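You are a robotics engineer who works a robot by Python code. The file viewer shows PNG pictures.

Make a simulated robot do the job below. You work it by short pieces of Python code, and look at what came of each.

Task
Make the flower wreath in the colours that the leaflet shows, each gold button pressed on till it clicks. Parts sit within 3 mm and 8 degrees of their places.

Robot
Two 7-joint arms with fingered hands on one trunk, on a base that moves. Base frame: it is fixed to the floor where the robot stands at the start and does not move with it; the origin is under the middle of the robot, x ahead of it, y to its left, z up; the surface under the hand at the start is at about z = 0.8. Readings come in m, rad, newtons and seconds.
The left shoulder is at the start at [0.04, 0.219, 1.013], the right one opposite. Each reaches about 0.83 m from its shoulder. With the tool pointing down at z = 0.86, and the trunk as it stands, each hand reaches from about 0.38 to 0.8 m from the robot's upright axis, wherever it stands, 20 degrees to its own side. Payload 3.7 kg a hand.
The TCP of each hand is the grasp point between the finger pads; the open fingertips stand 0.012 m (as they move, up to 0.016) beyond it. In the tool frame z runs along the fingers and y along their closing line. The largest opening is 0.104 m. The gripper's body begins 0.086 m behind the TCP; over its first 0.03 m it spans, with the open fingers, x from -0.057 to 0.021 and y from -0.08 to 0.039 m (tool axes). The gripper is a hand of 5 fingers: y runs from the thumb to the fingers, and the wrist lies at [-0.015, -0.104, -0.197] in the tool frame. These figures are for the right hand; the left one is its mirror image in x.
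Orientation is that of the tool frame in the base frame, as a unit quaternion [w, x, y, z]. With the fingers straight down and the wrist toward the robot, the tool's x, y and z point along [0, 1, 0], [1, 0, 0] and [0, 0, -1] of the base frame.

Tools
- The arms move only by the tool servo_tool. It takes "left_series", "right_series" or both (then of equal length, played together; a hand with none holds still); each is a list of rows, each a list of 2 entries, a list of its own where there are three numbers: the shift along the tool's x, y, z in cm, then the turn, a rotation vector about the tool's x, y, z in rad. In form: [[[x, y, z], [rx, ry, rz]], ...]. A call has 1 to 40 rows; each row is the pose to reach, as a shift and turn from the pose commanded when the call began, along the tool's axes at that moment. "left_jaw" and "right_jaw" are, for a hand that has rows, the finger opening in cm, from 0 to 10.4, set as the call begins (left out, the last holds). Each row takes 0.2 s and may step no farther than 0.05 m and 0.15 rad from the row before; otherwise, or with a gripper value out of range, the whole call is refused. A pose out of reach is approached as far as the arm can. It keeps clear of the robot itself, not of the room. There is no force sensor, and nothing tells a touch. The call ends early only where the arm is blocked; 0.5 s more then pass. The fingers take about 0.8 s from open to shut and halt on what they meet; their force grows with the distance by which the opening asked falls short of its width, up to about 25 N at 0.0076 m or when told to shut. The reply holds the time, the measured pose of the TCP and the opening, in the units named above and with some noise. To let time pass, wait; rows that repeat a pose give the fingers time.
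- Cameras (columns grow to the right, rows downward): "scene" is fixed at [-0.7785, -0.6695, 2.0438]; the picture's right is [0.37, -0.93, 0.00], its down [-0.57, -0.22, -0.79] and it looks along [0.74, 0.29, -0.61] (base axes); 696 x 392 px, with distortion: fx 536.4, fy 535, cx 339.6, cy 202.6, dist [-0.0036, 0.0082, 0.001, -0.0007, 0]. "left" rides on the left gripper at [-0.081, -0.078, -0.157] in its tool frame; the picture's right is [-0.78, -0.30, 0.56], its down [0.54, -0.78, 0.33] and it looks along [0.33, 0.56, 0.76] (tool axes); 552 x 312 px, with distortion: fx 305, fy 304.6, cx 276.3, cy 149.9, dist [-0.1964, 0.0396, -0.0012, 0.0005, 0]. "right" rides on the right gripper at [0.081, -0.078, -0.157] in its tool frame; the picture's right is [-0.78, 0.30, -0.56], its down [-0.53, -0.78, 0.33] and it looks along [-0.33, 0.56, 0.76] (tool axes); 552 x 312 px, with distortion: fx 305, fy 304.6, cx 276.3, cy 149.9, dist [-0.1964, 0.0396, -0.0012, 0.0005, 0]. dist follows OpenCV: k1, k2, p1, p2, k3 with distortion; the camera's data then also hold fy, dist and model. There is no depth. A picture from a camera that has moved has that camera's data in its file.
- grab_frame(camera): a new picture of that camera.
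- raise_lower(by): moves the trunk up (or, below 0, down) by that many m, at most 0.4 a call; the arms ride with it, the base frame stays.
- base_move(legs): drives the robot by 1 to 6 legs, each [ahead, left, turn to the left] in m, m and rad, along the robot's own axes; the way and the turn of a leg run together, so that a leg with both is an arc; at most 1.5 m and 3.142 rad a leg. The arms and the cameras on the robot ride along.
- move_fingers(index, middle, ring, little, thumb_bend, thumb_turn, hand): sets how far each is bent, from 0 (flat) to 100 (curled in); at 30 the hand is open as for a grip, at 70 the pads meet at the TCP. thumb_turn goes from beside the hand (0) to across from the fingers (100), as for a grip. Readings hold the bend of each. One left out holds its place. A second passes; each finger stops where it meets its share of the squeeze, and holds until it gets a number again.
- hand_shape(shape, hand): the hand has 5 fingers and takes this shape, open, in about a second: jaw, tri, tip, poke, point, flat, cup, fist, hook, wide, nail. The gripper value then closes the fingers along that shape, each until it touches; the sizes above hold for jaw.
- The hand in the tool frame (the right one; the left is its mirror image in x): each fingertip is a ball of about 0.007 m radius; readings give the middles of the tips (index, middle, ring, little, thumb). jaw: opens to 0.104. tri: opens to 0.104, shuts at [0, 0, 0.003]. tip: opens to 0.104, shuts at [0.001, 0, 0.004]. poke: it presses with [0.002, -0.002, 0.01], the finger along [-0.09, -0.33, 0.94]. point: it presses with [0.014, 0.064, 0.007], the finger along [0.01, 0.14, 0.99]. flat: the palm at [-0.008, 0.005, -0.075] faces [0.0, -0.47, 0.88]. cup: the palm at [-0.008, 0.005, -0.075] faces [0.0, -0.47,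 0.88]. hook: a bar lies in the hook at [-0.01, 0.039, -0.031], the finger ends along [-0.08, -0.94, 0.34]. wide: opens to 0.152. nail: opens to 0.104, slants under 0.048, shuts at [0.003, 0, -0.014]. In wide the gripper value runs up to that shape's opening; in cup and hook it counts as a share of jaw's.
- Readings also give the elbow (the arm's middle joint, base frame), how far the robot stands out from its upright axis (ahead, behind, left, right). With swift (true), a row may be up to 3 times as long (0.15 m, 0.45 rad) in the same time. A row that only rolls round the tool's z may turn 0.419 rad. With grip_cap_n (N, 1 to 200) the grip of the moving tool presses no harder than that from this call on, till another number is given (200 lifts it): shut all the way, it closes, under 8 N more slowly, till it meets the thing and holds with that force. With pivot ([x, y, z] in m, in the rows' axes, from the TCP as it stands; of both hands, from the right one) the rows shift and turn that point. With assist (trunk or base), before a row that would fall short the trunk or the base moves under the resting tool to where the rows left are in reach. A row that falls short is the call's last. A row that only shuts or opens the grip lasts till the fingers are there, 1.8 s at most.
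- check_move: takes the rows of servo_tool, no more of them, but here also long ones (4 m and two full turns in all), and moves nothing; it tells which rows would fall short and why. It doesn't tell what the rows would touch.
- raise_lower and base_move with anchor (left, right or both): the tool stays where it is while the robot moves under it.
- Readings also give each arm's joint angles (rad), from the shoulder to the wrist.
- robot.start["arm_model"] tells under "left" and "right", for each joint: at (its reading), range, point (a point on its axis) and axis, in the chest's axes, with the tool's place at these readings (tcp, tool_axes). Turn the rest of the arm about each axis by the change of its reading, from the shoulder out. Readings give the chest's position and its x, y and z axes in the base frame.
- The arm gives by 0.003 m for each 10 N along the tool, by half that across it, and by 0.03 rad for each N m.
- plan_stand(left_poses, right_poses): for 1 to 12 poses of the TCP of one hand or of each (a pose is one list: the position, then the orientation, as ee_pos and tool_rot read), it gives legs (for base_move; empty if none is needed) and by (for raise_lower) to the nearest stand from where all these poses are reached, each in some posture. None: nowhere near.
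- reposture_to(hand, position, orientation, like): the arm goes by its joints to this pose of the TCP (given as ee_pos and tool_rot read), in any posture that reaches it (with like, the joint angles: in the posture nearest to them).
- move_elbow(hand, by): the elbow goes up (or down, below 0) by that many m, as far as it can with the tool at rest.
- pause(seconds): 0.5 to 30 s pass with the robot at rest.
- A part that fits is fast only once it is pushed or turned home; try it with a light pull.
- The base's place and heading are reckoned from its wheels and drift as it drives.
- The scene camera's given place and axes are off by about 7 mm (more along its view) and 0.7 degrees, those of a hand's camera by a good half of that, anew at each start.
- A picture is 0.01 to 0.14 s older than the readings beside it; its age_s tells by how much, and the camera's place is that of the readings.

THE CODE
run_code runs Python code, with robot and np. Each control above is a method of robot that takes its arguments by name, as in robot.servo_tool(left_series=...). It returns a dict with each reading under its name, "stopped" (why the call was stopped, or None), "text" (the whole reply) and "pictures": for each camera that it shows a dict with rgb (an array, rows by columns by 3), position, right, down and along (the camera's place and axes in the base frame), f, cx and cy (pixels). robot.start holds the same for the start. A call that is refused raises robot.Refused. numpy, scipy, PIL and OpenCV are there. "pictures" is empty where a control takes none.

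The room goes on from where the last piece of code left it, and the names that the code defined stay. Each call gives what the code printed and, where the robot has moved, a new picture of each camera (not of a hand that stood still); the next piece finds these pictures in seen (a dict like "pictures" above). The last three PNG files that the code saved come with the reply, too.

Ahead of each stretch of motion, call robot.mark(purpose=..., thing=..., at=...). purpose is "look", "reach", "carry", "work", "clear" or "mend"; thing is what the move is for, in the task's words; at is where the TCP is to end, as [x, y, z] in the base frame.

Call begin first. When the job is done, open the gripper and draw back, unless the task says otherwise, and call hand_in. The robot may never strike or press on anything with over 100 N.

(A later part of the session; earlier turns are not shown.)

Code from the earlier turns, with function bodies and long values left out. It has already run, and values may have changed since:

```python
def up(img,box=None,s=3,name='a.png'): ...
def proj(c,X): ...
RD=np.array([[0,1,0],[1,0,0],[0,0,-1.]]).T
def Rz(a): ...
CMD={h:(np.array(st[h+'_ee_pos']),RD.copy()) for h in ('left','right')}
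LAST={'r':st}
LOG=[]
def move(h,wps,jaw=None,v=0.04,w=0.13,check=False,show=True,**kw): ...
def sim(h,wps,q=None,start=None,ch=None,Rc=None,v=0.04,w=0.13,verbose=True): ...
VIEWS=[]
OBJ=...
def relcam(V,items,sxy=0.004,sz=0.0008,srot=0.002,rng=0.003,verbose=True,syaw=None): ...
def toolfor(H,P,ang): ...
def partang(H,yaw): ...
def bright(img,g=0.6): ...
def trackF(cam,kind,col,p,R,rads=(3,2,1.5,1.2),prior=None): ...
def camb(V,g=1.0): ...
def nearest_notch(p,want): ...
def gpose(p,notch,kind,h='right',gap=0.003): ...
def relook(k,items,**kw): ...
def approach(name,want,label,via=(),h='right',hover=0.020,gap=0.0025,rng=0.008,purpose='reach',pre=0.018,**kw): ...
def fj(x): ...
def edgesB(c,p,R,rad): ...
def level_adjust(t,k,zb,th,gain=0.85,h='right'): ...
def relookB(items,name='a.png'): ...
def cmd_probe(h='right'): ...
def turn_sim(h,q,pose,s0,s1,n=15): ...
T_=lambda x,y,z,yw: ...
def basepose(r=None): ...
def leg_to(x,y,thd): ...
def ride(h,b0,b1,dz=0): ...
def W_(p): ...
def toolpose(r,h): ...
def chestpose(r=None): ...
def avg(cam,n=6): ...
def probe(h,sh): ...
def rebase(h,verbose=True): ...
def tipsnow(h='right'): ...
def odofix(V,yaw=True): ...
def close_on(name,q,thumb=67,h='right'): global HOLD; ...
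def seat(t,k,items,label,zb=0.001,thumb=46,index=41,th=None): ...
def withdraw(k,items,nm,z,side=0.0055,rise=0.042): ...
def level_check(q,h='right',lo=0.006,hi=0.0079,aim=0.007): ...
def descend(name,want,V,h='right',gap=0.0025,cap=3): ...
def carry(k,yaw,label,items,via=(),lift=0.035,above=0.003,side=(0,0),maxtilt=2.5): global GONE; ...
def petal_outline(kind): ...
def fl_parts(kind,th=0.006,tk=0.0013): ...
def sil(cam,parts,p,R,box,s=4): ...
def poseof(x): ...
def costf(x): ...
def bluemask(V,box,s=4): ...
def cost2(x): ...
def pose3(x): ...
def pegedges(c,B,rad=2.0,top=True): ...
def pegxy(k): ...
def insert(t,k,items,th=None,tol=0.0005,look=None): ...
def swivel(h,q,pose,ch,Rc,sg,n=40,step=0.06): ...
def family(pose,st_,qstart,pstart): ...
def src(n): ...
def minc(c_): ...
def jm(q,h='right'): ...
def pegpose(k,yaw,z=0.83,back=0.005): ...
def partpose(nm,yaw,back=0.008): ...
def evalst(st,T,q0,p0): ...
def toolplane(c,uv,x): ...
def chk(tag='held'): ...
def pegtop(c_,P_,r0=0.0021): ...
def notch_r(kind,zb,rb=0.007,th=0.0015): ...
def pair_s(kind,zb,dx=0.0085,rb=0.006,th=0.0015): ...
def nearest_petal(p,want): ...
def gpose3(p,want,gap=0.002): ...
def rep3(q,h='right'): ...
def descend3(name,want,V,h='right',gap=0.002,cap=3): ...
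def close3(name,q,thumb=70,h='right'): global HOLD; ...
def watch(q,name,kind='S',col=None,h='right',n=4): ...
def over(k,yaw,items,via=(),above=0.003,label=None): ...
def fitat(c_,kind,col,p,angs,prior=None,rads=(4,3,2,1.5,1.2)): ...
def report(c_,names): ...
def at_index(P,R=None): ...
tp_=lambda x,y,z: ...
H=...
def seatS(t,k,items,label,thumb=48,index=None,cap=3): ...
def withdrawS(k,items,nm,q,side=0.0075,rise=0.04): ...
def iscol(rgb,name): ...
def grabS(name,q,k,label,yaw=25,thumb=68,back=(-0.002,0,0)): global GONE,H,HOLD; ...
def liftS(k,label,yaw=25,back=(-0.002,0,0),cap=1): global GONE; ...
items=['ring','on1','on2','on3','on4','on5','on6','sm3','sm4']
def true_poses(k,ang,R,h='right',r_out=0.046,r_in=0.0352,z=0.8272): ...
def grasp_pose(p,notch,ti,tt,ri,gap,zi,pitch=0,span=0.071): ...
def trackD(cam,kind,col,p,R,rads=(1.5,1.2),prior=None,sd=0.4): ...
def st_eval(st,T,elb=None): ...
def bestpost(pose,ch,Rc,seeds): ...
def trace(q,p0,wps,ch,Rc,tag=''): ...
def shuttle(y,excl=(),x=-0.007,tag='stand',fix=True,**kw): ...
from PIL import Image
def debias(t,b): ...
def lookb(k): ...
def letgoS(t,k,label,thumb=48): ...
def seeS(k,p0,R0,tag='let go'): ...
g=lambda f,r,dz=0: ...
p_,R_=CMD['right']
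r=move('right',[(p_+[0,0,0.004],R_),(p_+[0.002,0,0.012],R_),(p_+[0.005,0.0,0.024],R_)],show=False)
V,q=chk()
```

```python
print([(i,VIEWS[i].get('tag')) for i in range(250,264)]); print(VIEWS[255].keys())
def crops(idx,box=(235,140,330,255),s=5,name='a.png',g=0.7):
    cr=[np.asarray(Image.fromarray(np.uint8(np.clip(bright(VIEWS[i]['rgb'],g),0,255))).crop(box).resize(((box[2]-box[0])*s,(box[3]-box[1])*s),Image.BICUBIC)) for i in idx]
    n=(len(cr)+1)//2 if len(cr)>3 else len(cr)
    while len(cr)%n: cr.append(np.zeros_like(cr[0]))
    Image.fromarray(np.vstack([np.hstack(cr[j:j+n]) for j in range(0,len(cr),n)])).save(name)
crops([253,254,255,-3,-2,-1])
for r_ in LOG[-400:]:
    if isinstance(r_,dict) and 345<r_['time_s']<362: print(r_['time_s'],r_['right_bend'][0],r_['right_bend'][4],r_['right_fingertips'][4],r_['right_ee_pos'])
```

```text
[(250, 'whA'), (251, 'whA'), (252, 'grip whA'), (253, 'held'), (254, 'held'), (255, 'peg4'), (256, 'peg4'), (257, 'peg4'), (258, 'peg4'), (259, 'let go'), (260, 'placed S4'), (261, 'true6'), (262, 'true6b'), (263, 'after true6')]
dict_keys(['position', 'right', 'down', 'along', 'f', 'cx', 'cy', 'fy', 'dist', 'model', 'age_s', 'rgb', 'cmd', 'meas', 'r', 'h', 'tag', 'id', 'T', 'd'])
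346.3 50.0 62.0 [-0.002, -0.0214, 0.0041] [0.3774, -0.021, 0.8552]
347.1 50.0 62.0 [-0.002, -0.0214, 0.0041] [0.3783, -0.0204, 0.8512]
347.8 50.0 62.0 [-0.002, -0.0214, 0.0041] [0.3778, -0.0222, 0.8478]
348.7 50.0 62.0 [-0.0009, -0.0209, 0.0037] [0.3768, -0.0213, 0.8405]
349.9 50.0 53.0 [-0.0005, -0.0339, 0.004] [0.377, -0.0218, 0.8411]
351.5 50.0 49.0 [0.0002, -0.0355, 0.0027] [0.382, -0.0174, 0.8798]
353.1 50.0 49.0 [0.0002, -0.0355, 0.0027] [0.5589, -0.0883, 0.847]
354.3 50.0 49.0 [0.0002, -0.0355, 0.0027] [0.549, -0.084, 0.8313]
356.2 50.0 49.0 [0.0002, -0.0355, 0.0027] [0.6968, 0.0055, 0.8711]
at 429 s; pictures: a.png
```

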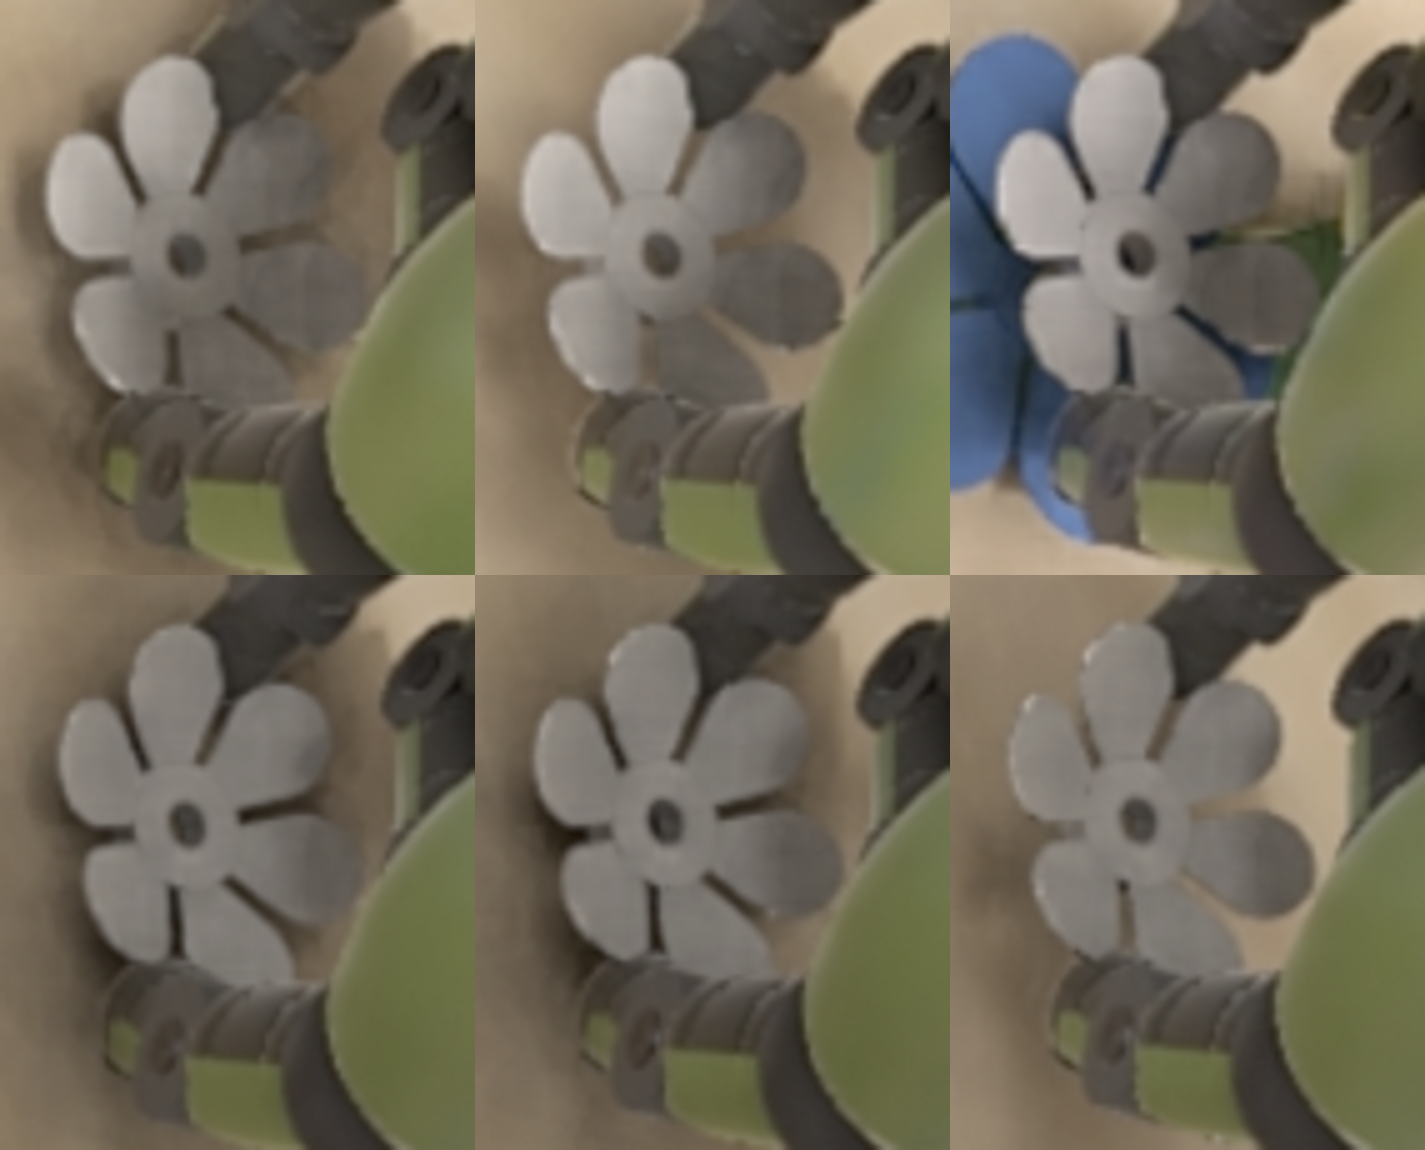

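```python
p_,R_=CMD['right']
r=move('right',[(p_+[0.002,0,0.008],R_),(p_+[0.008,-0.001,0.025],R_),(p_+[0.015,-0.002,0.040],R_)],show=False)
V,q=chk(); print(r['time_s'],r['right_fingertips'][0],r['right_fingertips'][4]); crops([-3,-2,-1])
```

```text
no landmarks
  at [0.4736 0.4779 0.8853] axis [-0.002  0.009  1.   ] ang 14.3 rms 0.41 98 in tool [0.0024 0.0086 0.007 ] 
  tips [[0.0066, 0.0329, 0.0049], [-0.0015, -0.0188, 0.004]] r,z [[0.0247, 0.002], [0.0277, 0.0029]]
  tilt change 2.0 [-0.1  0.6  0.9] [49.0, 100.0, 100.0, 100.0, 63.0, 100.0]
429.7 [0.0069, 0.0328, 0.0058] [-0.0012, -0.0189, 0.0034]
at 430 s; pictures: scene, right, a.png
```

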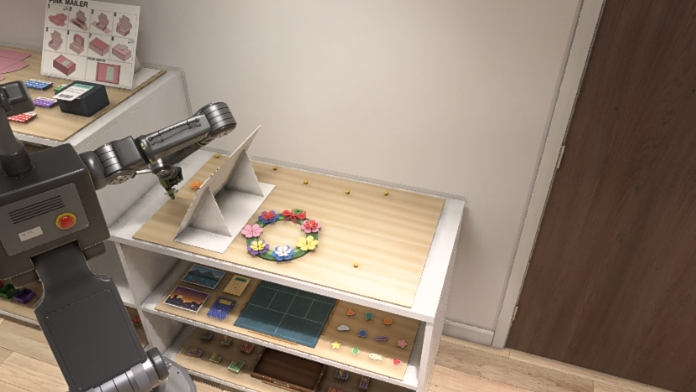

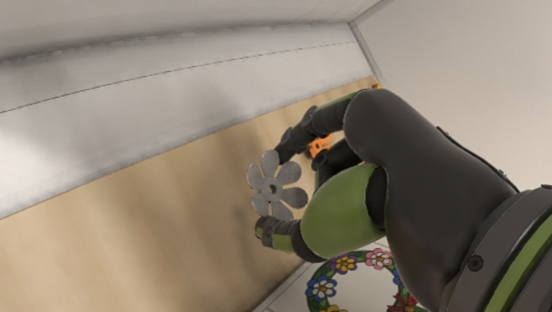

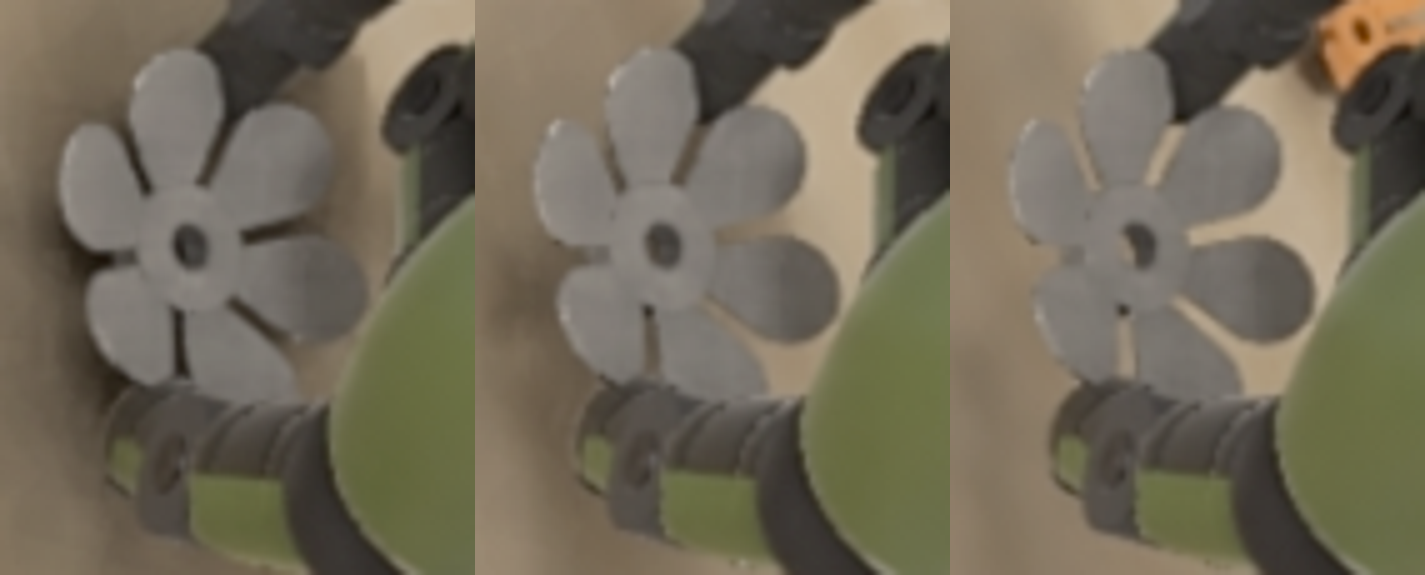

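```python
H.update(pt=np.array([0.0024,0.0084,0.0066]),Rt=q['Rt']); ch,Rc=chestpose(); p_,R_=CMD['right']
P=toolfor(H,np.r_[pegxy(2)[:2],0.835],partang(H,25))
TR=(np.array([0.59,ch[1]-0.05,1.115]),P[1]); W=[(p_+[0.004,0,0.012],R_),(p_+[0.014,-0.002,0.035],R_),(np.array([0.55,0.465,1.01]),R_),(TR[0]-[0.006,-0.005,0.02],TR[1]),(TR[0]-[0.001,0,0.005],TR[1]),TR]
qq,e,w=sim('right',W)
d=np.array([0.003,0.185-ch[1],0]); q4=trace(qq,(TR[0]+d,TR[1]),[(np.array([0.54,0.125,0.99]),P[1]),(P[0]+[0.015,-0.005,0.04],P[1]),P],ch+d,Rc,'place')
r=move('right',W,v=0.04); V,q=chk()
if q is not None and q['dt']<4 and np.linalg.norm(q['pt']-H['pt'])<0.004:
    Vs=shuttle(0.185,x=-0.035,tag='stand at wreath'); V,q=chk(); relcam(Vs,items,sxy=0.02,syaw=0.02,rng=0.016); up(Vs['rgb'],None,2,'c.png')
```

```text
right err 0.0001 {'leaf': 0.069, 'wall': 0.253, 'box': 0.114, 'body': 0.156, 'table': 0.188, 'cam': 0.059} q [ 0.59  2.38 -0.85  2.12  1.56 -0.7   0.8 ] elbow [0.307 0.166 1.409]
   place 0 [0.54  0.125 0.99 ] e0.0000 {'leaf': 66, 'wall': 270, 'box': 434, 'body': 168, 'cam': 59} [ 0.71  2.23 -1.26  2.36  0.78 -0.67  1.38] jm0.15 [ 0.34 -0.13  1.36]
   place 1 [0.458 0.131 0.882] e0.0001 {'leaf': 36, 'wall': 330, 'box': 431, 'body': 151, 'cam': 59} [ 0.87  1.95 -1.82  2.49  0.07 -0.97  1.86] jm0.02 [ 0.39 -0.12  1.28]
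   place 2 [0.443 0.136 0.842] e0.0000 {'leaf': 52, 'wall': 399, 'box': 426, 'body': 135, 'cam': 59} [ 0.87  1.79 -1.96  2.44 -0.09 -1.07  2.01] jm0.08 [ 0.42 -0.1   1.25]
t 432.0 stopped None base [-0.0403, 0.475, 1.013] chest [-0.0385, 0.4755, 1.2195]
  right [0.59030417 0.41634092 1.1149    ] err mm [ 0.3  1.3 -0.1] rot err [-0.002 -0.     0.001] w 0.0382 elbow [0.3049, 0.1712, 1.4028] q [0.625, 2.367, -0.857, 2.119, 1.546, -0.726, 0.785]
no landmarks
  at [0.5983 0.4209 1.107 ] axis [-0.012  0.023  1.   ] ang 1.7 rms 0.33 65 in tool [0.002  0.0089 0.0075] 
  tips [[0.0071, 0.0334, 0.0047], [-0.0012, -0.0195, 0.0036]] r,z [[0.025, 0.0029], [0.0286, 0.0038]]
  tilt change 1.5 [-0.4  0.5  0.9] [49.0, 100.0, 100.0, 100.0, 63.0, 100.0]
t 434.5 stopped None base [-0.0303, 0.1796, 1.014] chest [-0.0346, 0.1789, 1.2191]
  right [0.59429577 0.11954592 1.1151    ] err mm [-5.8 -0.7  0.1] rot err [-0.002 -0.003  0.003] w 0.0382 elbow [0.3092, -0.1237, 1.4012] q [0.625, 2.367, -0.859, 2.119, 1.545, -0.724, 0.785]
right rebase n 9 res 0.0005 vs CMD [-5.3  0.2 -0.3] [-0.0013 -0.0015  0.0017] vs measured [ 0.5  0.9 -0.4] [ 0.0006  0.0014 -0.0011]
no landmarks
  at [0.6057 0.1235 1.1042] axis [-0.032  0.037  0.999] ang 2.9 rms 0.58 71 in tool [0.     0.0113 0.0109] 
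  tips [[0.0066, 0.0332, 0.0047], [-0.001, -0.0184, 0.0035]] r,z [[0.023, 0.006], [0.0296, 0.0074]]
  tilt change 2.7 [-2.4  2.9  4.3] [49.0, 100.0, 100.0, 100.0, 63.0, 100.0]
  landmarks [('ring', 34), ('on1', 66), ('on2', 44), ('sm1', 65)] rms 0.23 d [ 0.9  4.8 -0.6 -0.2  0.2 -2.2]
at 435 s; pictures: scene, right, left, a.png, c.png
```

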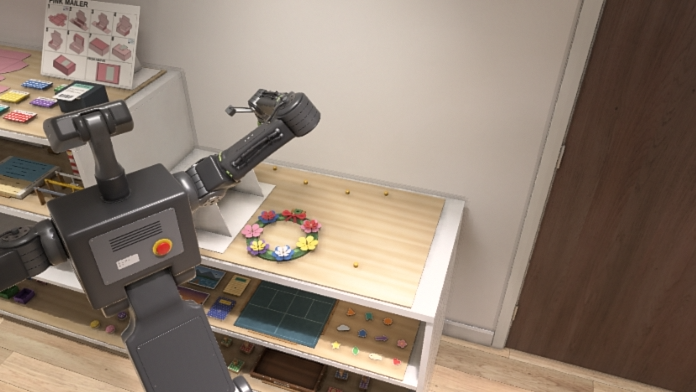

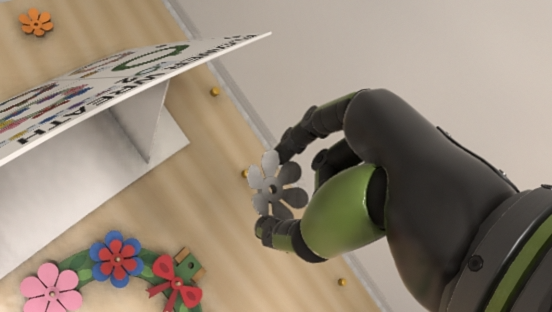

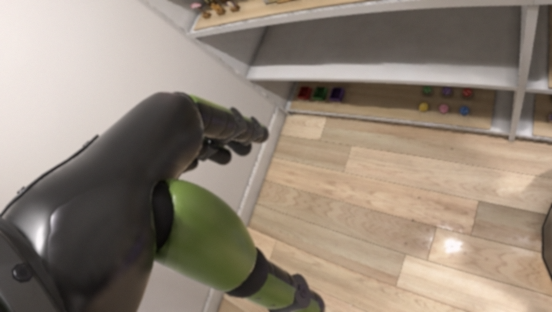

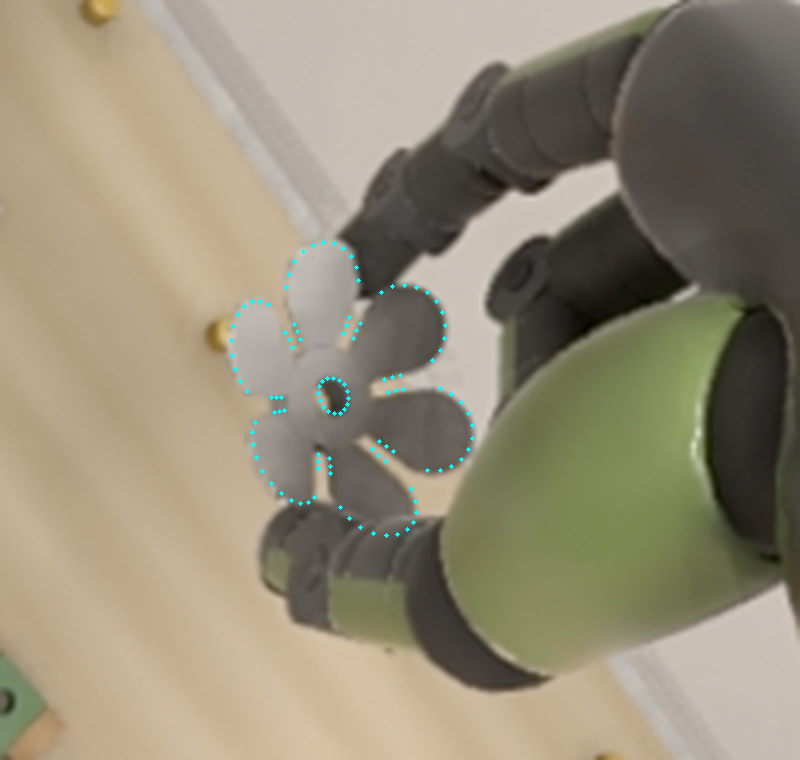

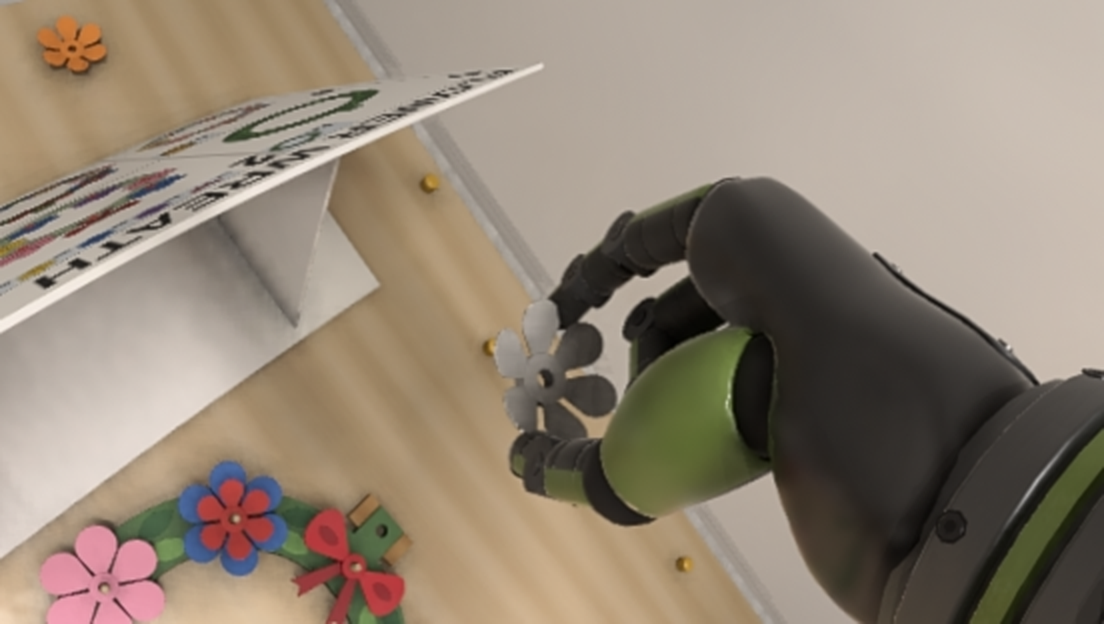

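```python
odofix(Vs,yaw=False); p_,R_=CMD['right']
V,t=over(2,25,items,via=[(p_+[-0.002,0,-0.008],R_),(p_+[-0.010,0,-0.035],R_),(np.array([0.535,0.125,0.975]),R_,0.04)],label='small white flower')
```

```text
ODO [ 0.0037 -0.0054  0.    ] 0.076
right err 0.0001 {'leaf': 0.037, 'wall': 0.256, 'box': 0.426, 'body': 0.134, 'table': 0.117, 'cam': 0.059} q [ 0.76  1.72 -1.86  2.42 -0.08 -1.11  2.04] elbow [ 0.431 -0.097  1.237]
t 437.2 stopped None base [-0.0303, 0.1797, 1.014] chest [-0.0339, 0.1807, 1.2181]
  right [0.44167016 0.13594345 0.8557    ] err mm [-1.6 -0.2  1.7] rot err [-0.002 -0.003  0.001] w 0.0385 elbow [0.4174, -0.1037, 1.2513] q [0.81, 1.798, -1.857, 2.482, -0.038, -1.1, 1.983]
  landmarks [('ring', 27), ('on1', 16), ('on2', 61), ('on3', 26), ('on6', 29), ('sm3', 24), ('sm1', 28)] rms 0.35 d [-0.1  1.   0.6 -0.5 -1.4 -3.2]
  hub-peg [-1.01  0.9  31.13] bottom [-0.93  0.74 25.14] rigid [-0.99  0.89 30.94] axis [-0.015  0.028  1.   ] rms 0.37 97 tips [(0.0243, 30.9, 0.0), (0.028, 31.5, 0.0022)]
   in-hand shift mm [ 0.   -0.01 -0.2 ] tilt change 1.65 ang 1.7
  offs [-0.93  0.74 25.14]
at 437 s; pictures: scene, right, a.png
```

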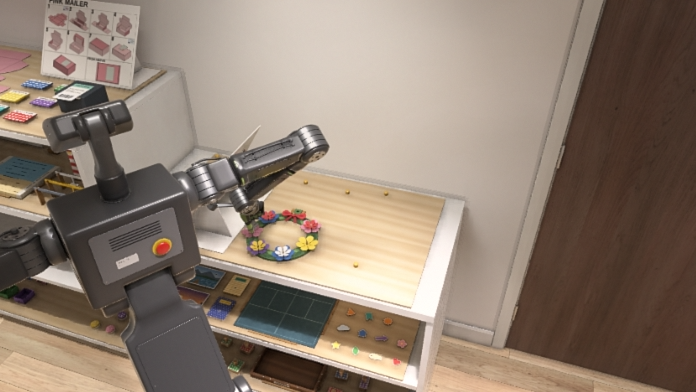

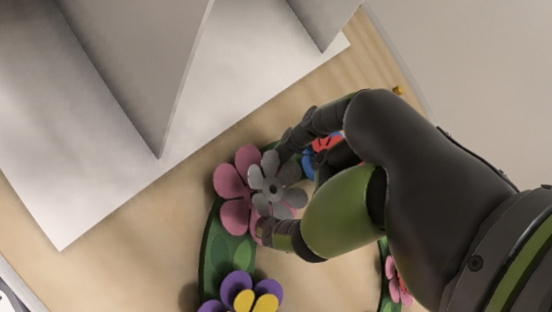

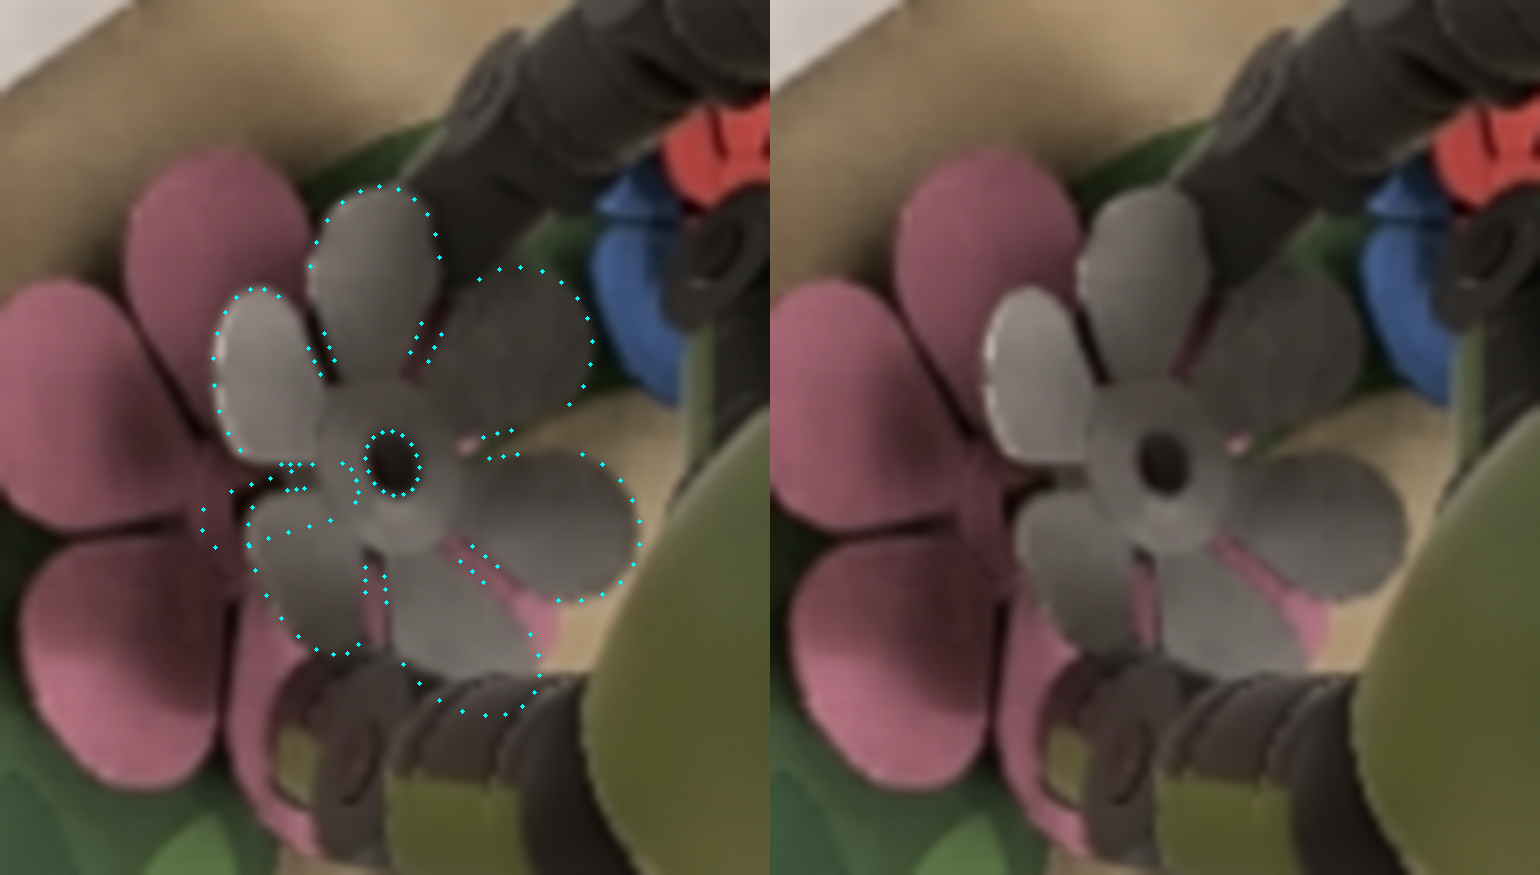

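```python
print((OBJ['on2'][2][:3]-pegxy(2))*1000,(OBJ['on6'][2][:3]-pegxy(6))*1000)
OBJ['on2'][2][:2]=pegxy(2)[:2]+[-0.0004,0.00045]; OBJ['on6'][2][3]=np.radians(-0.7)
V,t=relook(2,items); H.update(pt=t['pt'],Rt=t['Rt'])
V,t=insert(t,2,items,tol=0.00045)
```

```text
[0.17510027 0.1949185  6.27103884] [-0.3         0.1         6.27103884]
  landmarks [('ring', 27), ('on1', 17), ('on2', 60), ('on3', 26), ('on6', 32), ('sm3', 24), ('sm1', 28)] rms 0.3 d [-0.3  1.1  0.5 -0.2 -1.2 -2.6]
  hub-peg [-1.28  1.02 31.19] bottom [-1.18  0.87 25.19] rigid [-1.17  0.97 31.05] axis [-0.016  0.025  1.   ] rms 0.37 103 tips [(0.0245, 30.2, -0.0001), (0.0278, 31.9, 0.0022)]
   in-hand shift mm [ 0.08 -0.08 -0.15] tilt change 0.14 ang 1.8
  landmarks [('ring', 26), ('on1', 13), ('on2', 57), ('on3', 26), ('on6', 31), ('sm3', 24), ('sm1', 25)] rms 0.29 d [-0.9  0.2  0.1 -0.3 -1.1 -3.1]
  hub-peg [ 0.18 -0.63 26.35] bottom [ 0.31 -0.79 20.35] rigid [ 0.04 -0.56 26.57] axis [-0.021  0.026  0.999] rms 0.36 97 tips [(0.0254, 31.5, 0.0004), (0.0269, 30.9, 0.003)]
   in-hand shift mm [-0.1   0.11  0.23] tilt change 0.32 ang 1.8
  landmarks [('ring', 25), ('on1', 13), ('on2', 55), ('on3', 26), ('on6', 31), ('sm3', 24), ('sm1', 26)] rms 0.29 d [-0.8  0.1  0.2 -0.4 -1.  -3.1]
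  hub-peg [ 0.07 -0.51 26.56] bottom [ 0.19 -0.67 20.57] rigid [ 0.01 -0.49 26.65] axis [-0.02   0.026  0.999] rms 0.37 95 tips [(0.0255, 31.8, 0.0004), (0.0269, 30.6, 0.0029)]
   in-hand shift mm [-0.04  0.04  0.09] tilt change 0.08 ang 1.8
  landmarks [('ring', 27), ('on1', 14), ('on2', 54), ('on3', 24), ('on6', 29), ('sm3', 22), ('sm1', 27)] rms 0.32 d [ 0.1  1.2 -0.3  0.2 -0.7 -3.6]
  hub-peg [ 0.28  0.95 26.4 ] bottom [ 0.38  0.79 20.4 ] rigid [ 0.32  0.95 26.37] axis [-0.018  0.027  0.999] rms 0.34 93 tips [(0.0241, 30.7, 0.0009), (0.0282, 31.6, 0.0032)]
   in-hand shift mm [ 0.02 -0.04 -0.03] tilt change 0.14 ang 1.8
  landmarks [('ring', 23), ('on1', 15), ('on2', 55), ('on3', 25), ('on6', 32), ('sm3', 24), ('sm1', 25)] rms 0.3 d [ 0.4  0.5  0.2 -0.3 -1.2 -3.4]
  hub-peg [ 0.08  0.05 26.33] bottom [ 0.19 -0.13 20.33] rigid [-0.04  0.13 26.47] axis [-0.019  0.03   0.999] rms 0.35 96 tips [(0.0242, 32.9, 0.0005), (0.0282, 30.0, 0.0029)]
   in-hand shift mm [-0.11  0.07  0.16] tilt change 0.18 ang 1.7
  landmarks [('ring', 23), ('on1', 12), ('on2', 49), ('on3', 24), ('on6', 27), ('sm3', 23)] rms 0.28 d [-0.3  0.5  0.2 -0.4 -1.  -3.3]
  hub-peg [-0.44  0.28 24.77] bottom [-0.22 -0.05 18.79] rigid [-0.24  0.19 24.14] axis [-0.036  0.054  0.998] rms 0.37 93 tips [(0.0249, 31.6, -0.0002), (0.0275, 31.4, 0.0021)]
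   in-hand shift mm [ 0.11 -0.13 -0.65] tilt change 1.65 ang 1.6
  landmarks [('ring', 25), ('on1', 12), ('on2', 45), ('on3', 24), ('on6', 25), ('sm3', 22)] rms 0.26 d [-0.3  0.6  0.6 -0.9 -1.3 -3.4]
  hub-peg [ 0.85 -0.33 22.68] bottom [ 0.97 -0.37 16.68] rigid [ 0.55 -0.35 22.98] axis [-0.02   0.007  1.   ] rms 0.34 98 tips [(0.0246, 31.8, -0.0003), (0.0277, 30.8, 0.0027)]
   in-hand shift mm [-0.08  0.27  0.31] tilt change 2.82 ang 1.7
ENTERED
at 441 s; pictures: scene, right, a.png
```

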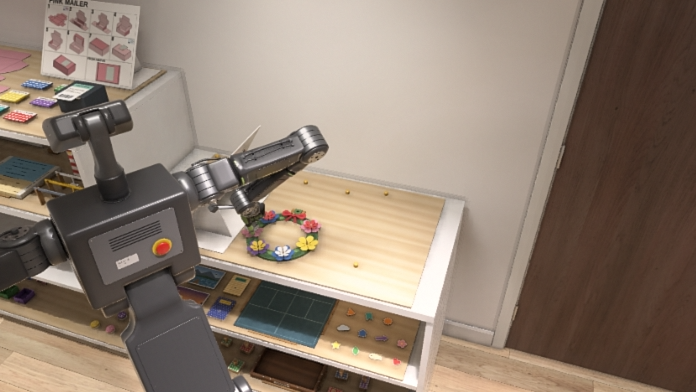

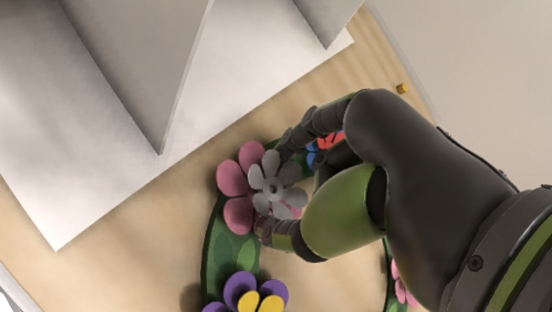

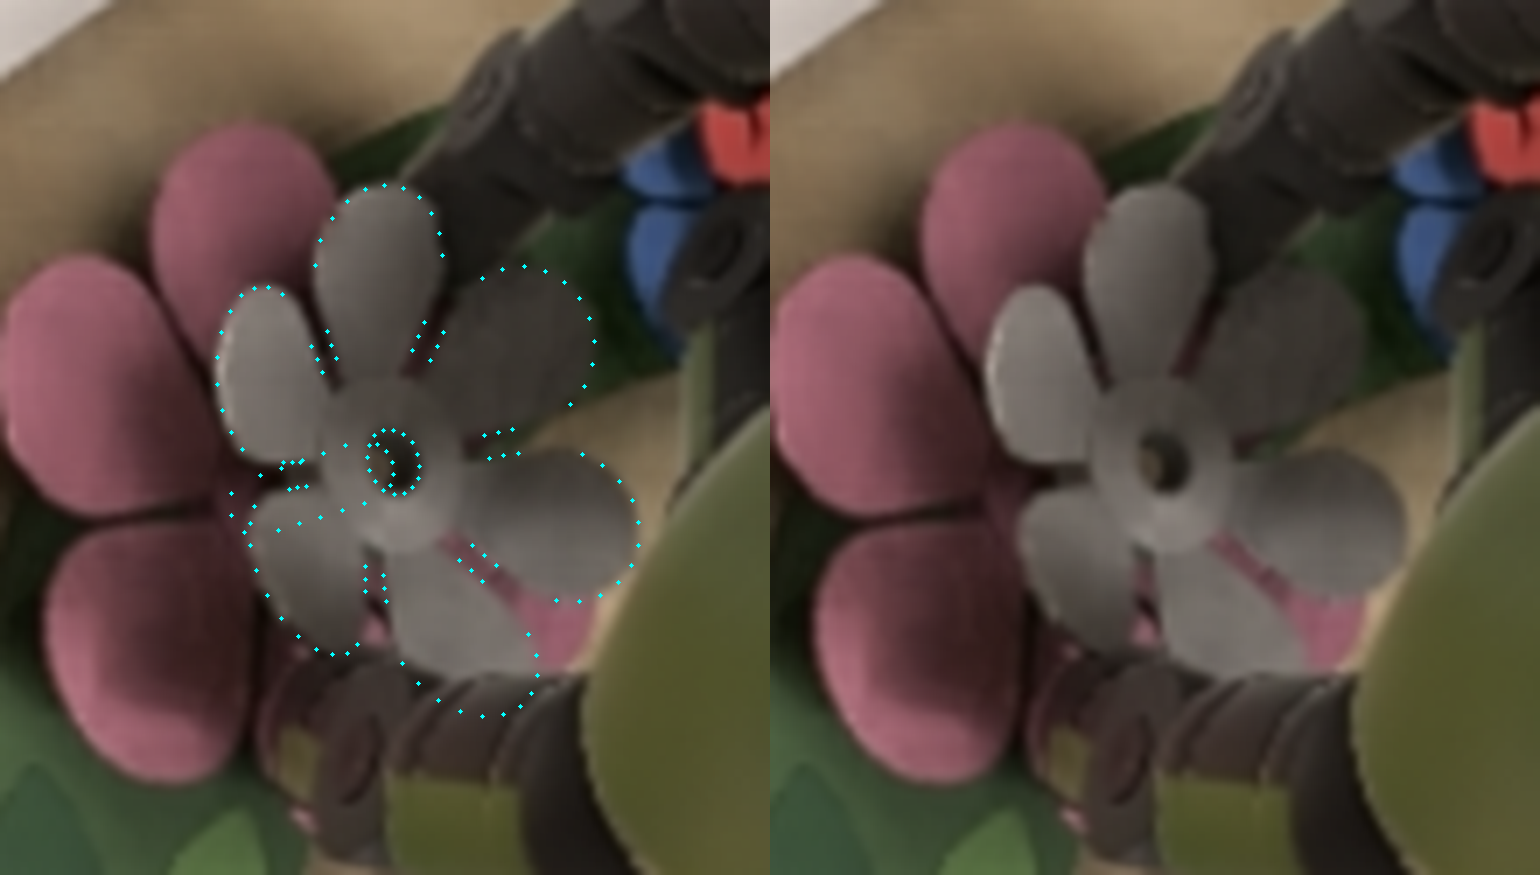

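```python
H.update(pt=t['pt'],Rt=t['Rt']); V,q=seatS(t,2,items,'small white flower')
```

```text
room 6.6 down 6.6
  landmarks [('ring', 26), ('on2', 31), ('on3', 23), ('on6', 15), ('sm3', 20)] rms 0.33 d [ 0.3  0.5  0.3 -0.2 -0.6 -3.2]
  hub-peg [ 1.16  0.07 16.42] bottom [ 1.49 -0.31 10.44] rigid [ 0.74  0.65 16.4 ] axis [-0.055  0.064  0.996] rms 0.36 92 tips [(0.0241, 33.7, 0.0001), (0.0289, 27.7, 0.0031)]
   in-hand shift mm [-0.69  0.15  0.04] tilt change 3.85 ang 2.5
  open 442.9 [49.0, 100.0, 100.0, 100.0, 59.0, 100.0] [0.006, 0.0336, 0.0046] [0.0004, -0.0278, 0.0039]
  rel peg [-0.13  0.16 13.48] axis [-0.086 -0.035  0.996] ang 2.6 rms 0.28 110 tips [(0.0262, 29.5, 0.0021), (0.0352, 24.6, 0.0081)]
at 443 s; pictures: scene, right, b.png
```

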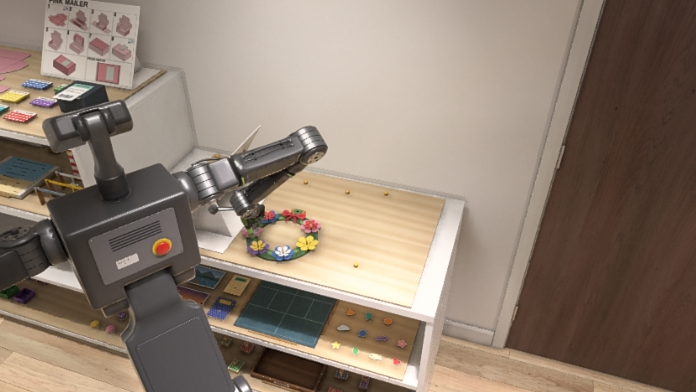

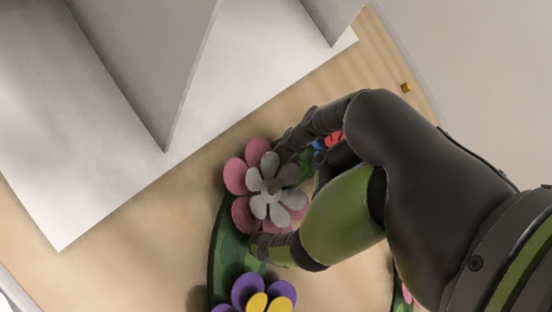

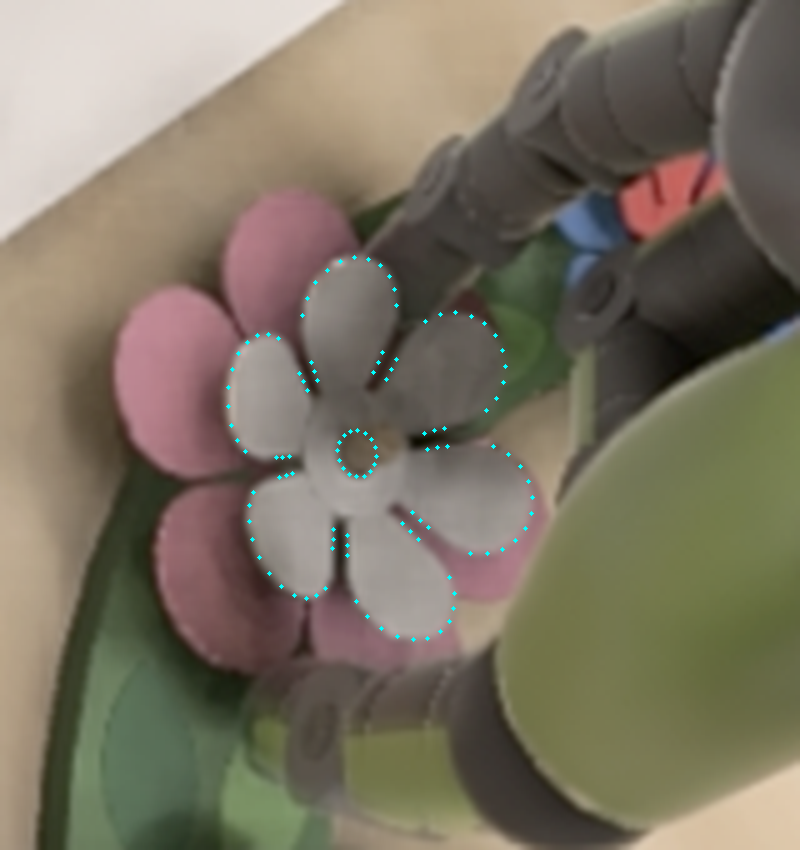

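```python
V,q=withdrawS(2,items,'sm2',q,side=0.005,rise=0.035); print(LAST['r']['right_bend'])
```

```text
sm2 [-0.86  0.75 13.98] [-0.006 -0.005  1.   ] ang 3.1 0.22 113
  on1 [0.2 0.3 6.3] ang 0.4 was 0.3 rms 0.25 25
  on2 [-0.3  0.7  6.4] ang 3.3 was 2.3 rms 0.31 48
  on6 [0.2 0.9 6.3] ang -0.6 was -0.7 rms 0.37 58
[49.0, 100.0, 100.0, 100.0, 48.0, 100.0]
at 445 s; pictures: scene, right, c.png
```

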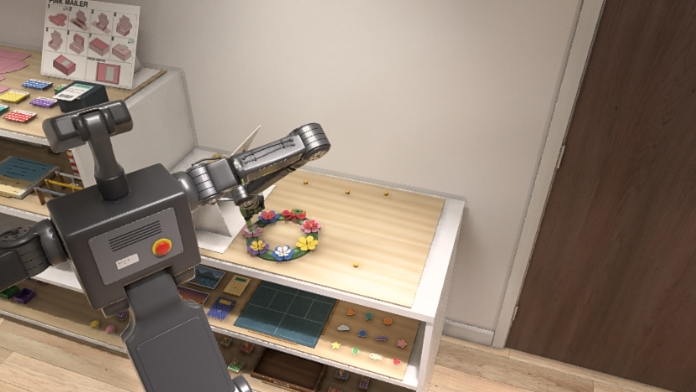

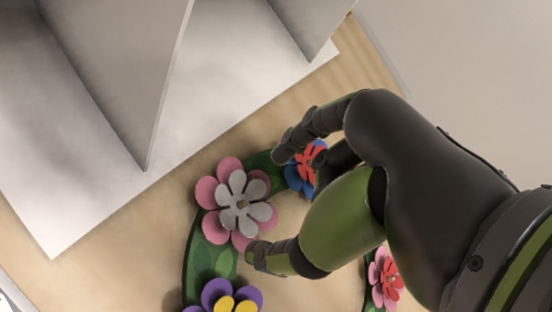

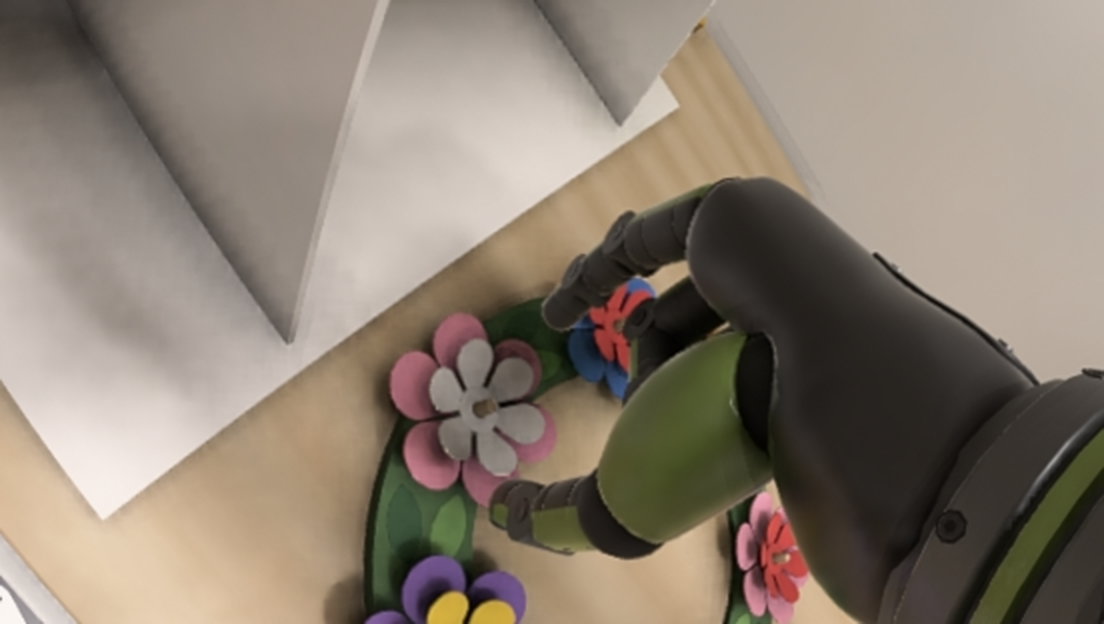

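```python
OBJ['sm2'][2][2]=0.8301; items.append('sm2'); OBJ['on2'][2][3]=np.radians(3.3)
ROLL=[0.0]; pO=OBJ['org'][2]; G=gpose(pO,nearest_notch(pO,49),'S',gap=0.0018)
ch,Rc=chestpose(); p,R=CMD['right']
TR=(np.array([0.62,ch[1]-0.05,1.115]),Rz(35)@RD); W=[(p+[0.03,-0.008,0.03],R),(np.array([0.55,0.12,0.98]),Rz(30)@RD),TR]
qq,e,w=sim('right',W); d=np.array([0.015,0.472-ch[1],0])
q2=trace(qq,(TR[0]+d,TR[1]),[(G[0]+[0.01,0.0,0.14],G[1]),G],ch+d,Rc,'down')
if e<0.002 and w['leaf']>0.015:
    robot.mark(purpose='reach',thing='small orange flower',at=G[0].tolist())
    r=move('right',W,v=0.045)
    V=shuttle(0.468,x=-0.018,tag='stand B4'); relcam(V,['org'],sxy=0.02,syaw=0.002,rng=0.016); up(V['rgb'],None,2,'c.png')
```

```text
right err 0.0001 {'leaf': 0.037, 'wall': 0.224, 'box': 0.428, 'body': 0.153, 'table': 0.173, 'cam': 0.059} q [ 0.18  2.56 -0.95  1.93 -0.24  0.32  2.63] elbow [ 0.315 -0.037  1.474]
   down 0 [0.634 0.482 0.961] e0.0000 {'leaf': 111, 'wall': 198, 'box': 123, 'body': 160, 'cam': 59} [-0.18  2.23 -0.77  1.93 -0.3  -0.08  2.58] jm0.34 [0.43 0.29 1.4 ]
   down 1 [0.624 0.482 0.821] e0.0001 {'leaf': 47, 'wall': 201, 'box': 123, 'body': 194, 'cam': 59} [-0.66  1.89 -0.42  1.77 -0.33 -0.3   2.44] jm0.49 [0.49 0.29 1.28]
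t 447.6 stopped None base [-0.0303, 0.1796, 1.014] chest [-0.0346, 0.1807, 1.2181]
  right [0.6195832  0.12617818 1.1147    ] err mm [-0.4  1.  -0.3] rot err [0.002 0.004 0.001] w 0.0555 elbow [0.3117, -0.0335, 1.474] q [0.192, 2.564, -0.955, 1.932, -0.244, 0.316, 2.637]
t 450.1 stopped None base [-0.0205, 0.477, 1.011] chest [-0.0218, 0.4749, 1.2178]
  right [0.63379632 0.41939719 1.1126    ] err mm [ 4.2 -1.3 -2.4] rot err [-0.001 -0.002 -0.001] w 0.0555 elbow [0.3219, 0.261, 1.4716] q [0.187, 2.564, -0.953, 1.934, -0.243, 0.309, 2.635]
right rebase n 9 res 0.0004 vs CMD [ 3.  -3.1 -2.2] [ 0.0009 -0.0006 -0.0005] vs measured [-1.2 -1.8  0.2] [0.0018 0.0011 0.0001]
  landmarks [('org', 66)] rms 0.26 d [ 0.5 -5.6  0.2  0.2 -0.  -0.3]
at 450 s; pictures: scene, right, left, c.png
```

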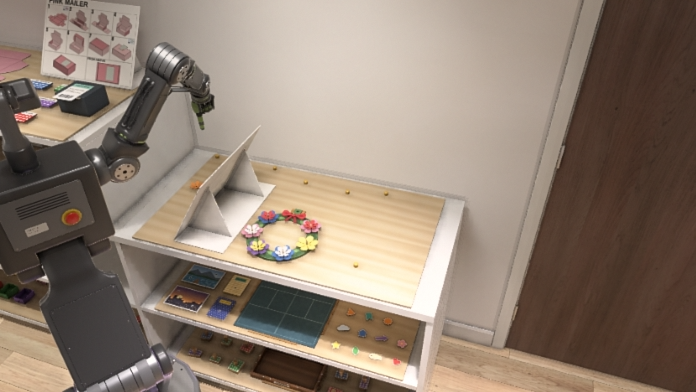

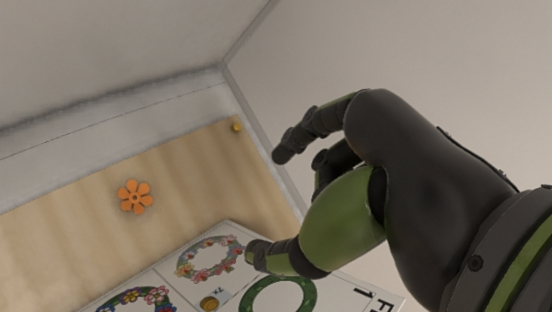

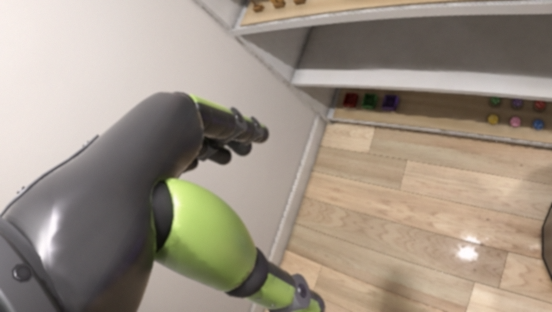

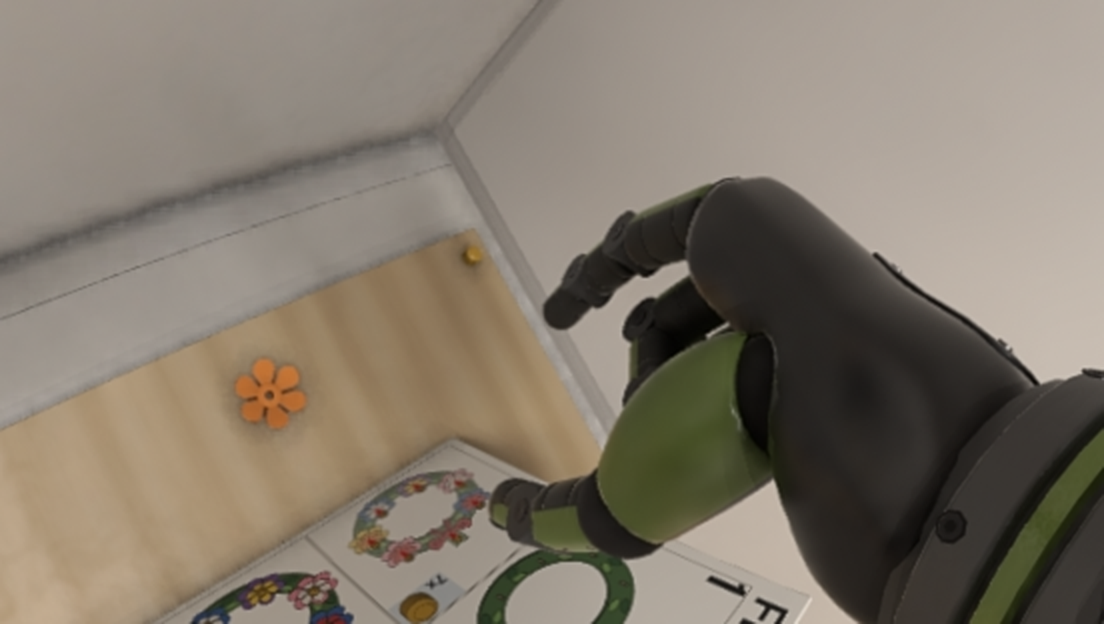

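```python
odofix(V,yaw=False)
V,q=approach('org',49,'small orange flower',via=[(G[0]+[0.008,-0.005,0.15],G[1],0.045)],gap=0.0018)
```

```text
ODO [ 0.0042 -0.011   0.    ] 0.076
right err 0.0001 {'leaf': 0.047, 'wall': 0.201, 'box': 0.123, 'body': 0.162, 'table': 0.105, 'cam': 0.059} q [-0.74  1.92 -0.35  1.76 -0.32 -0.3   2.47] elbow [0.486 0.291 1.281]
t 452.2 stopped None base [-0.0205, 0.477, 1.011] chest [-0.0208, 0.4747, 1.2189]
  right [0.62614901 0.48247606 0.842     ] err mm [1.8 0.7 0.6] rot err [-0.003 -0.001 -0.005] w 0.0555 elbow [0.4788, 0.3006, 1.302] q [-0.628, 1.963, -0.445, 1.808, -0.284, -0.298, 2.459]
no landmarks
   org [0.626  0.4855 0.8144] 19.3 rms 0.27 117 d [0. 0. 0. 0. 0. 0.] tips [(0.0315, 29.2, 0.0226), (0.0396, 24.6, 0.0243)]
  tips [[0.0061, 0.033, 0.0049], [-0.0095, -0.007, -0.0571], [-0.0003, -0.0374, 0.0029]]
  free fit [-0.9  0.   1.5]
no landmarks
  at [0.6258 0.4856 0.8155] axis [-0.001  0.007  1.   ] ang 19.1 rms 0.29 101 in tool [0.0019 0.0047 0.0063] 
  tips [[0.006, 0.0338, 0.0049], [0.0004, -0.0367, 0.0029]] r,z [[0.0293, 0.0016], [0.0415, 0.0033]]
  hub depth in the tool 0.0063
at 453 s; pictures: scene, right, a.png
```

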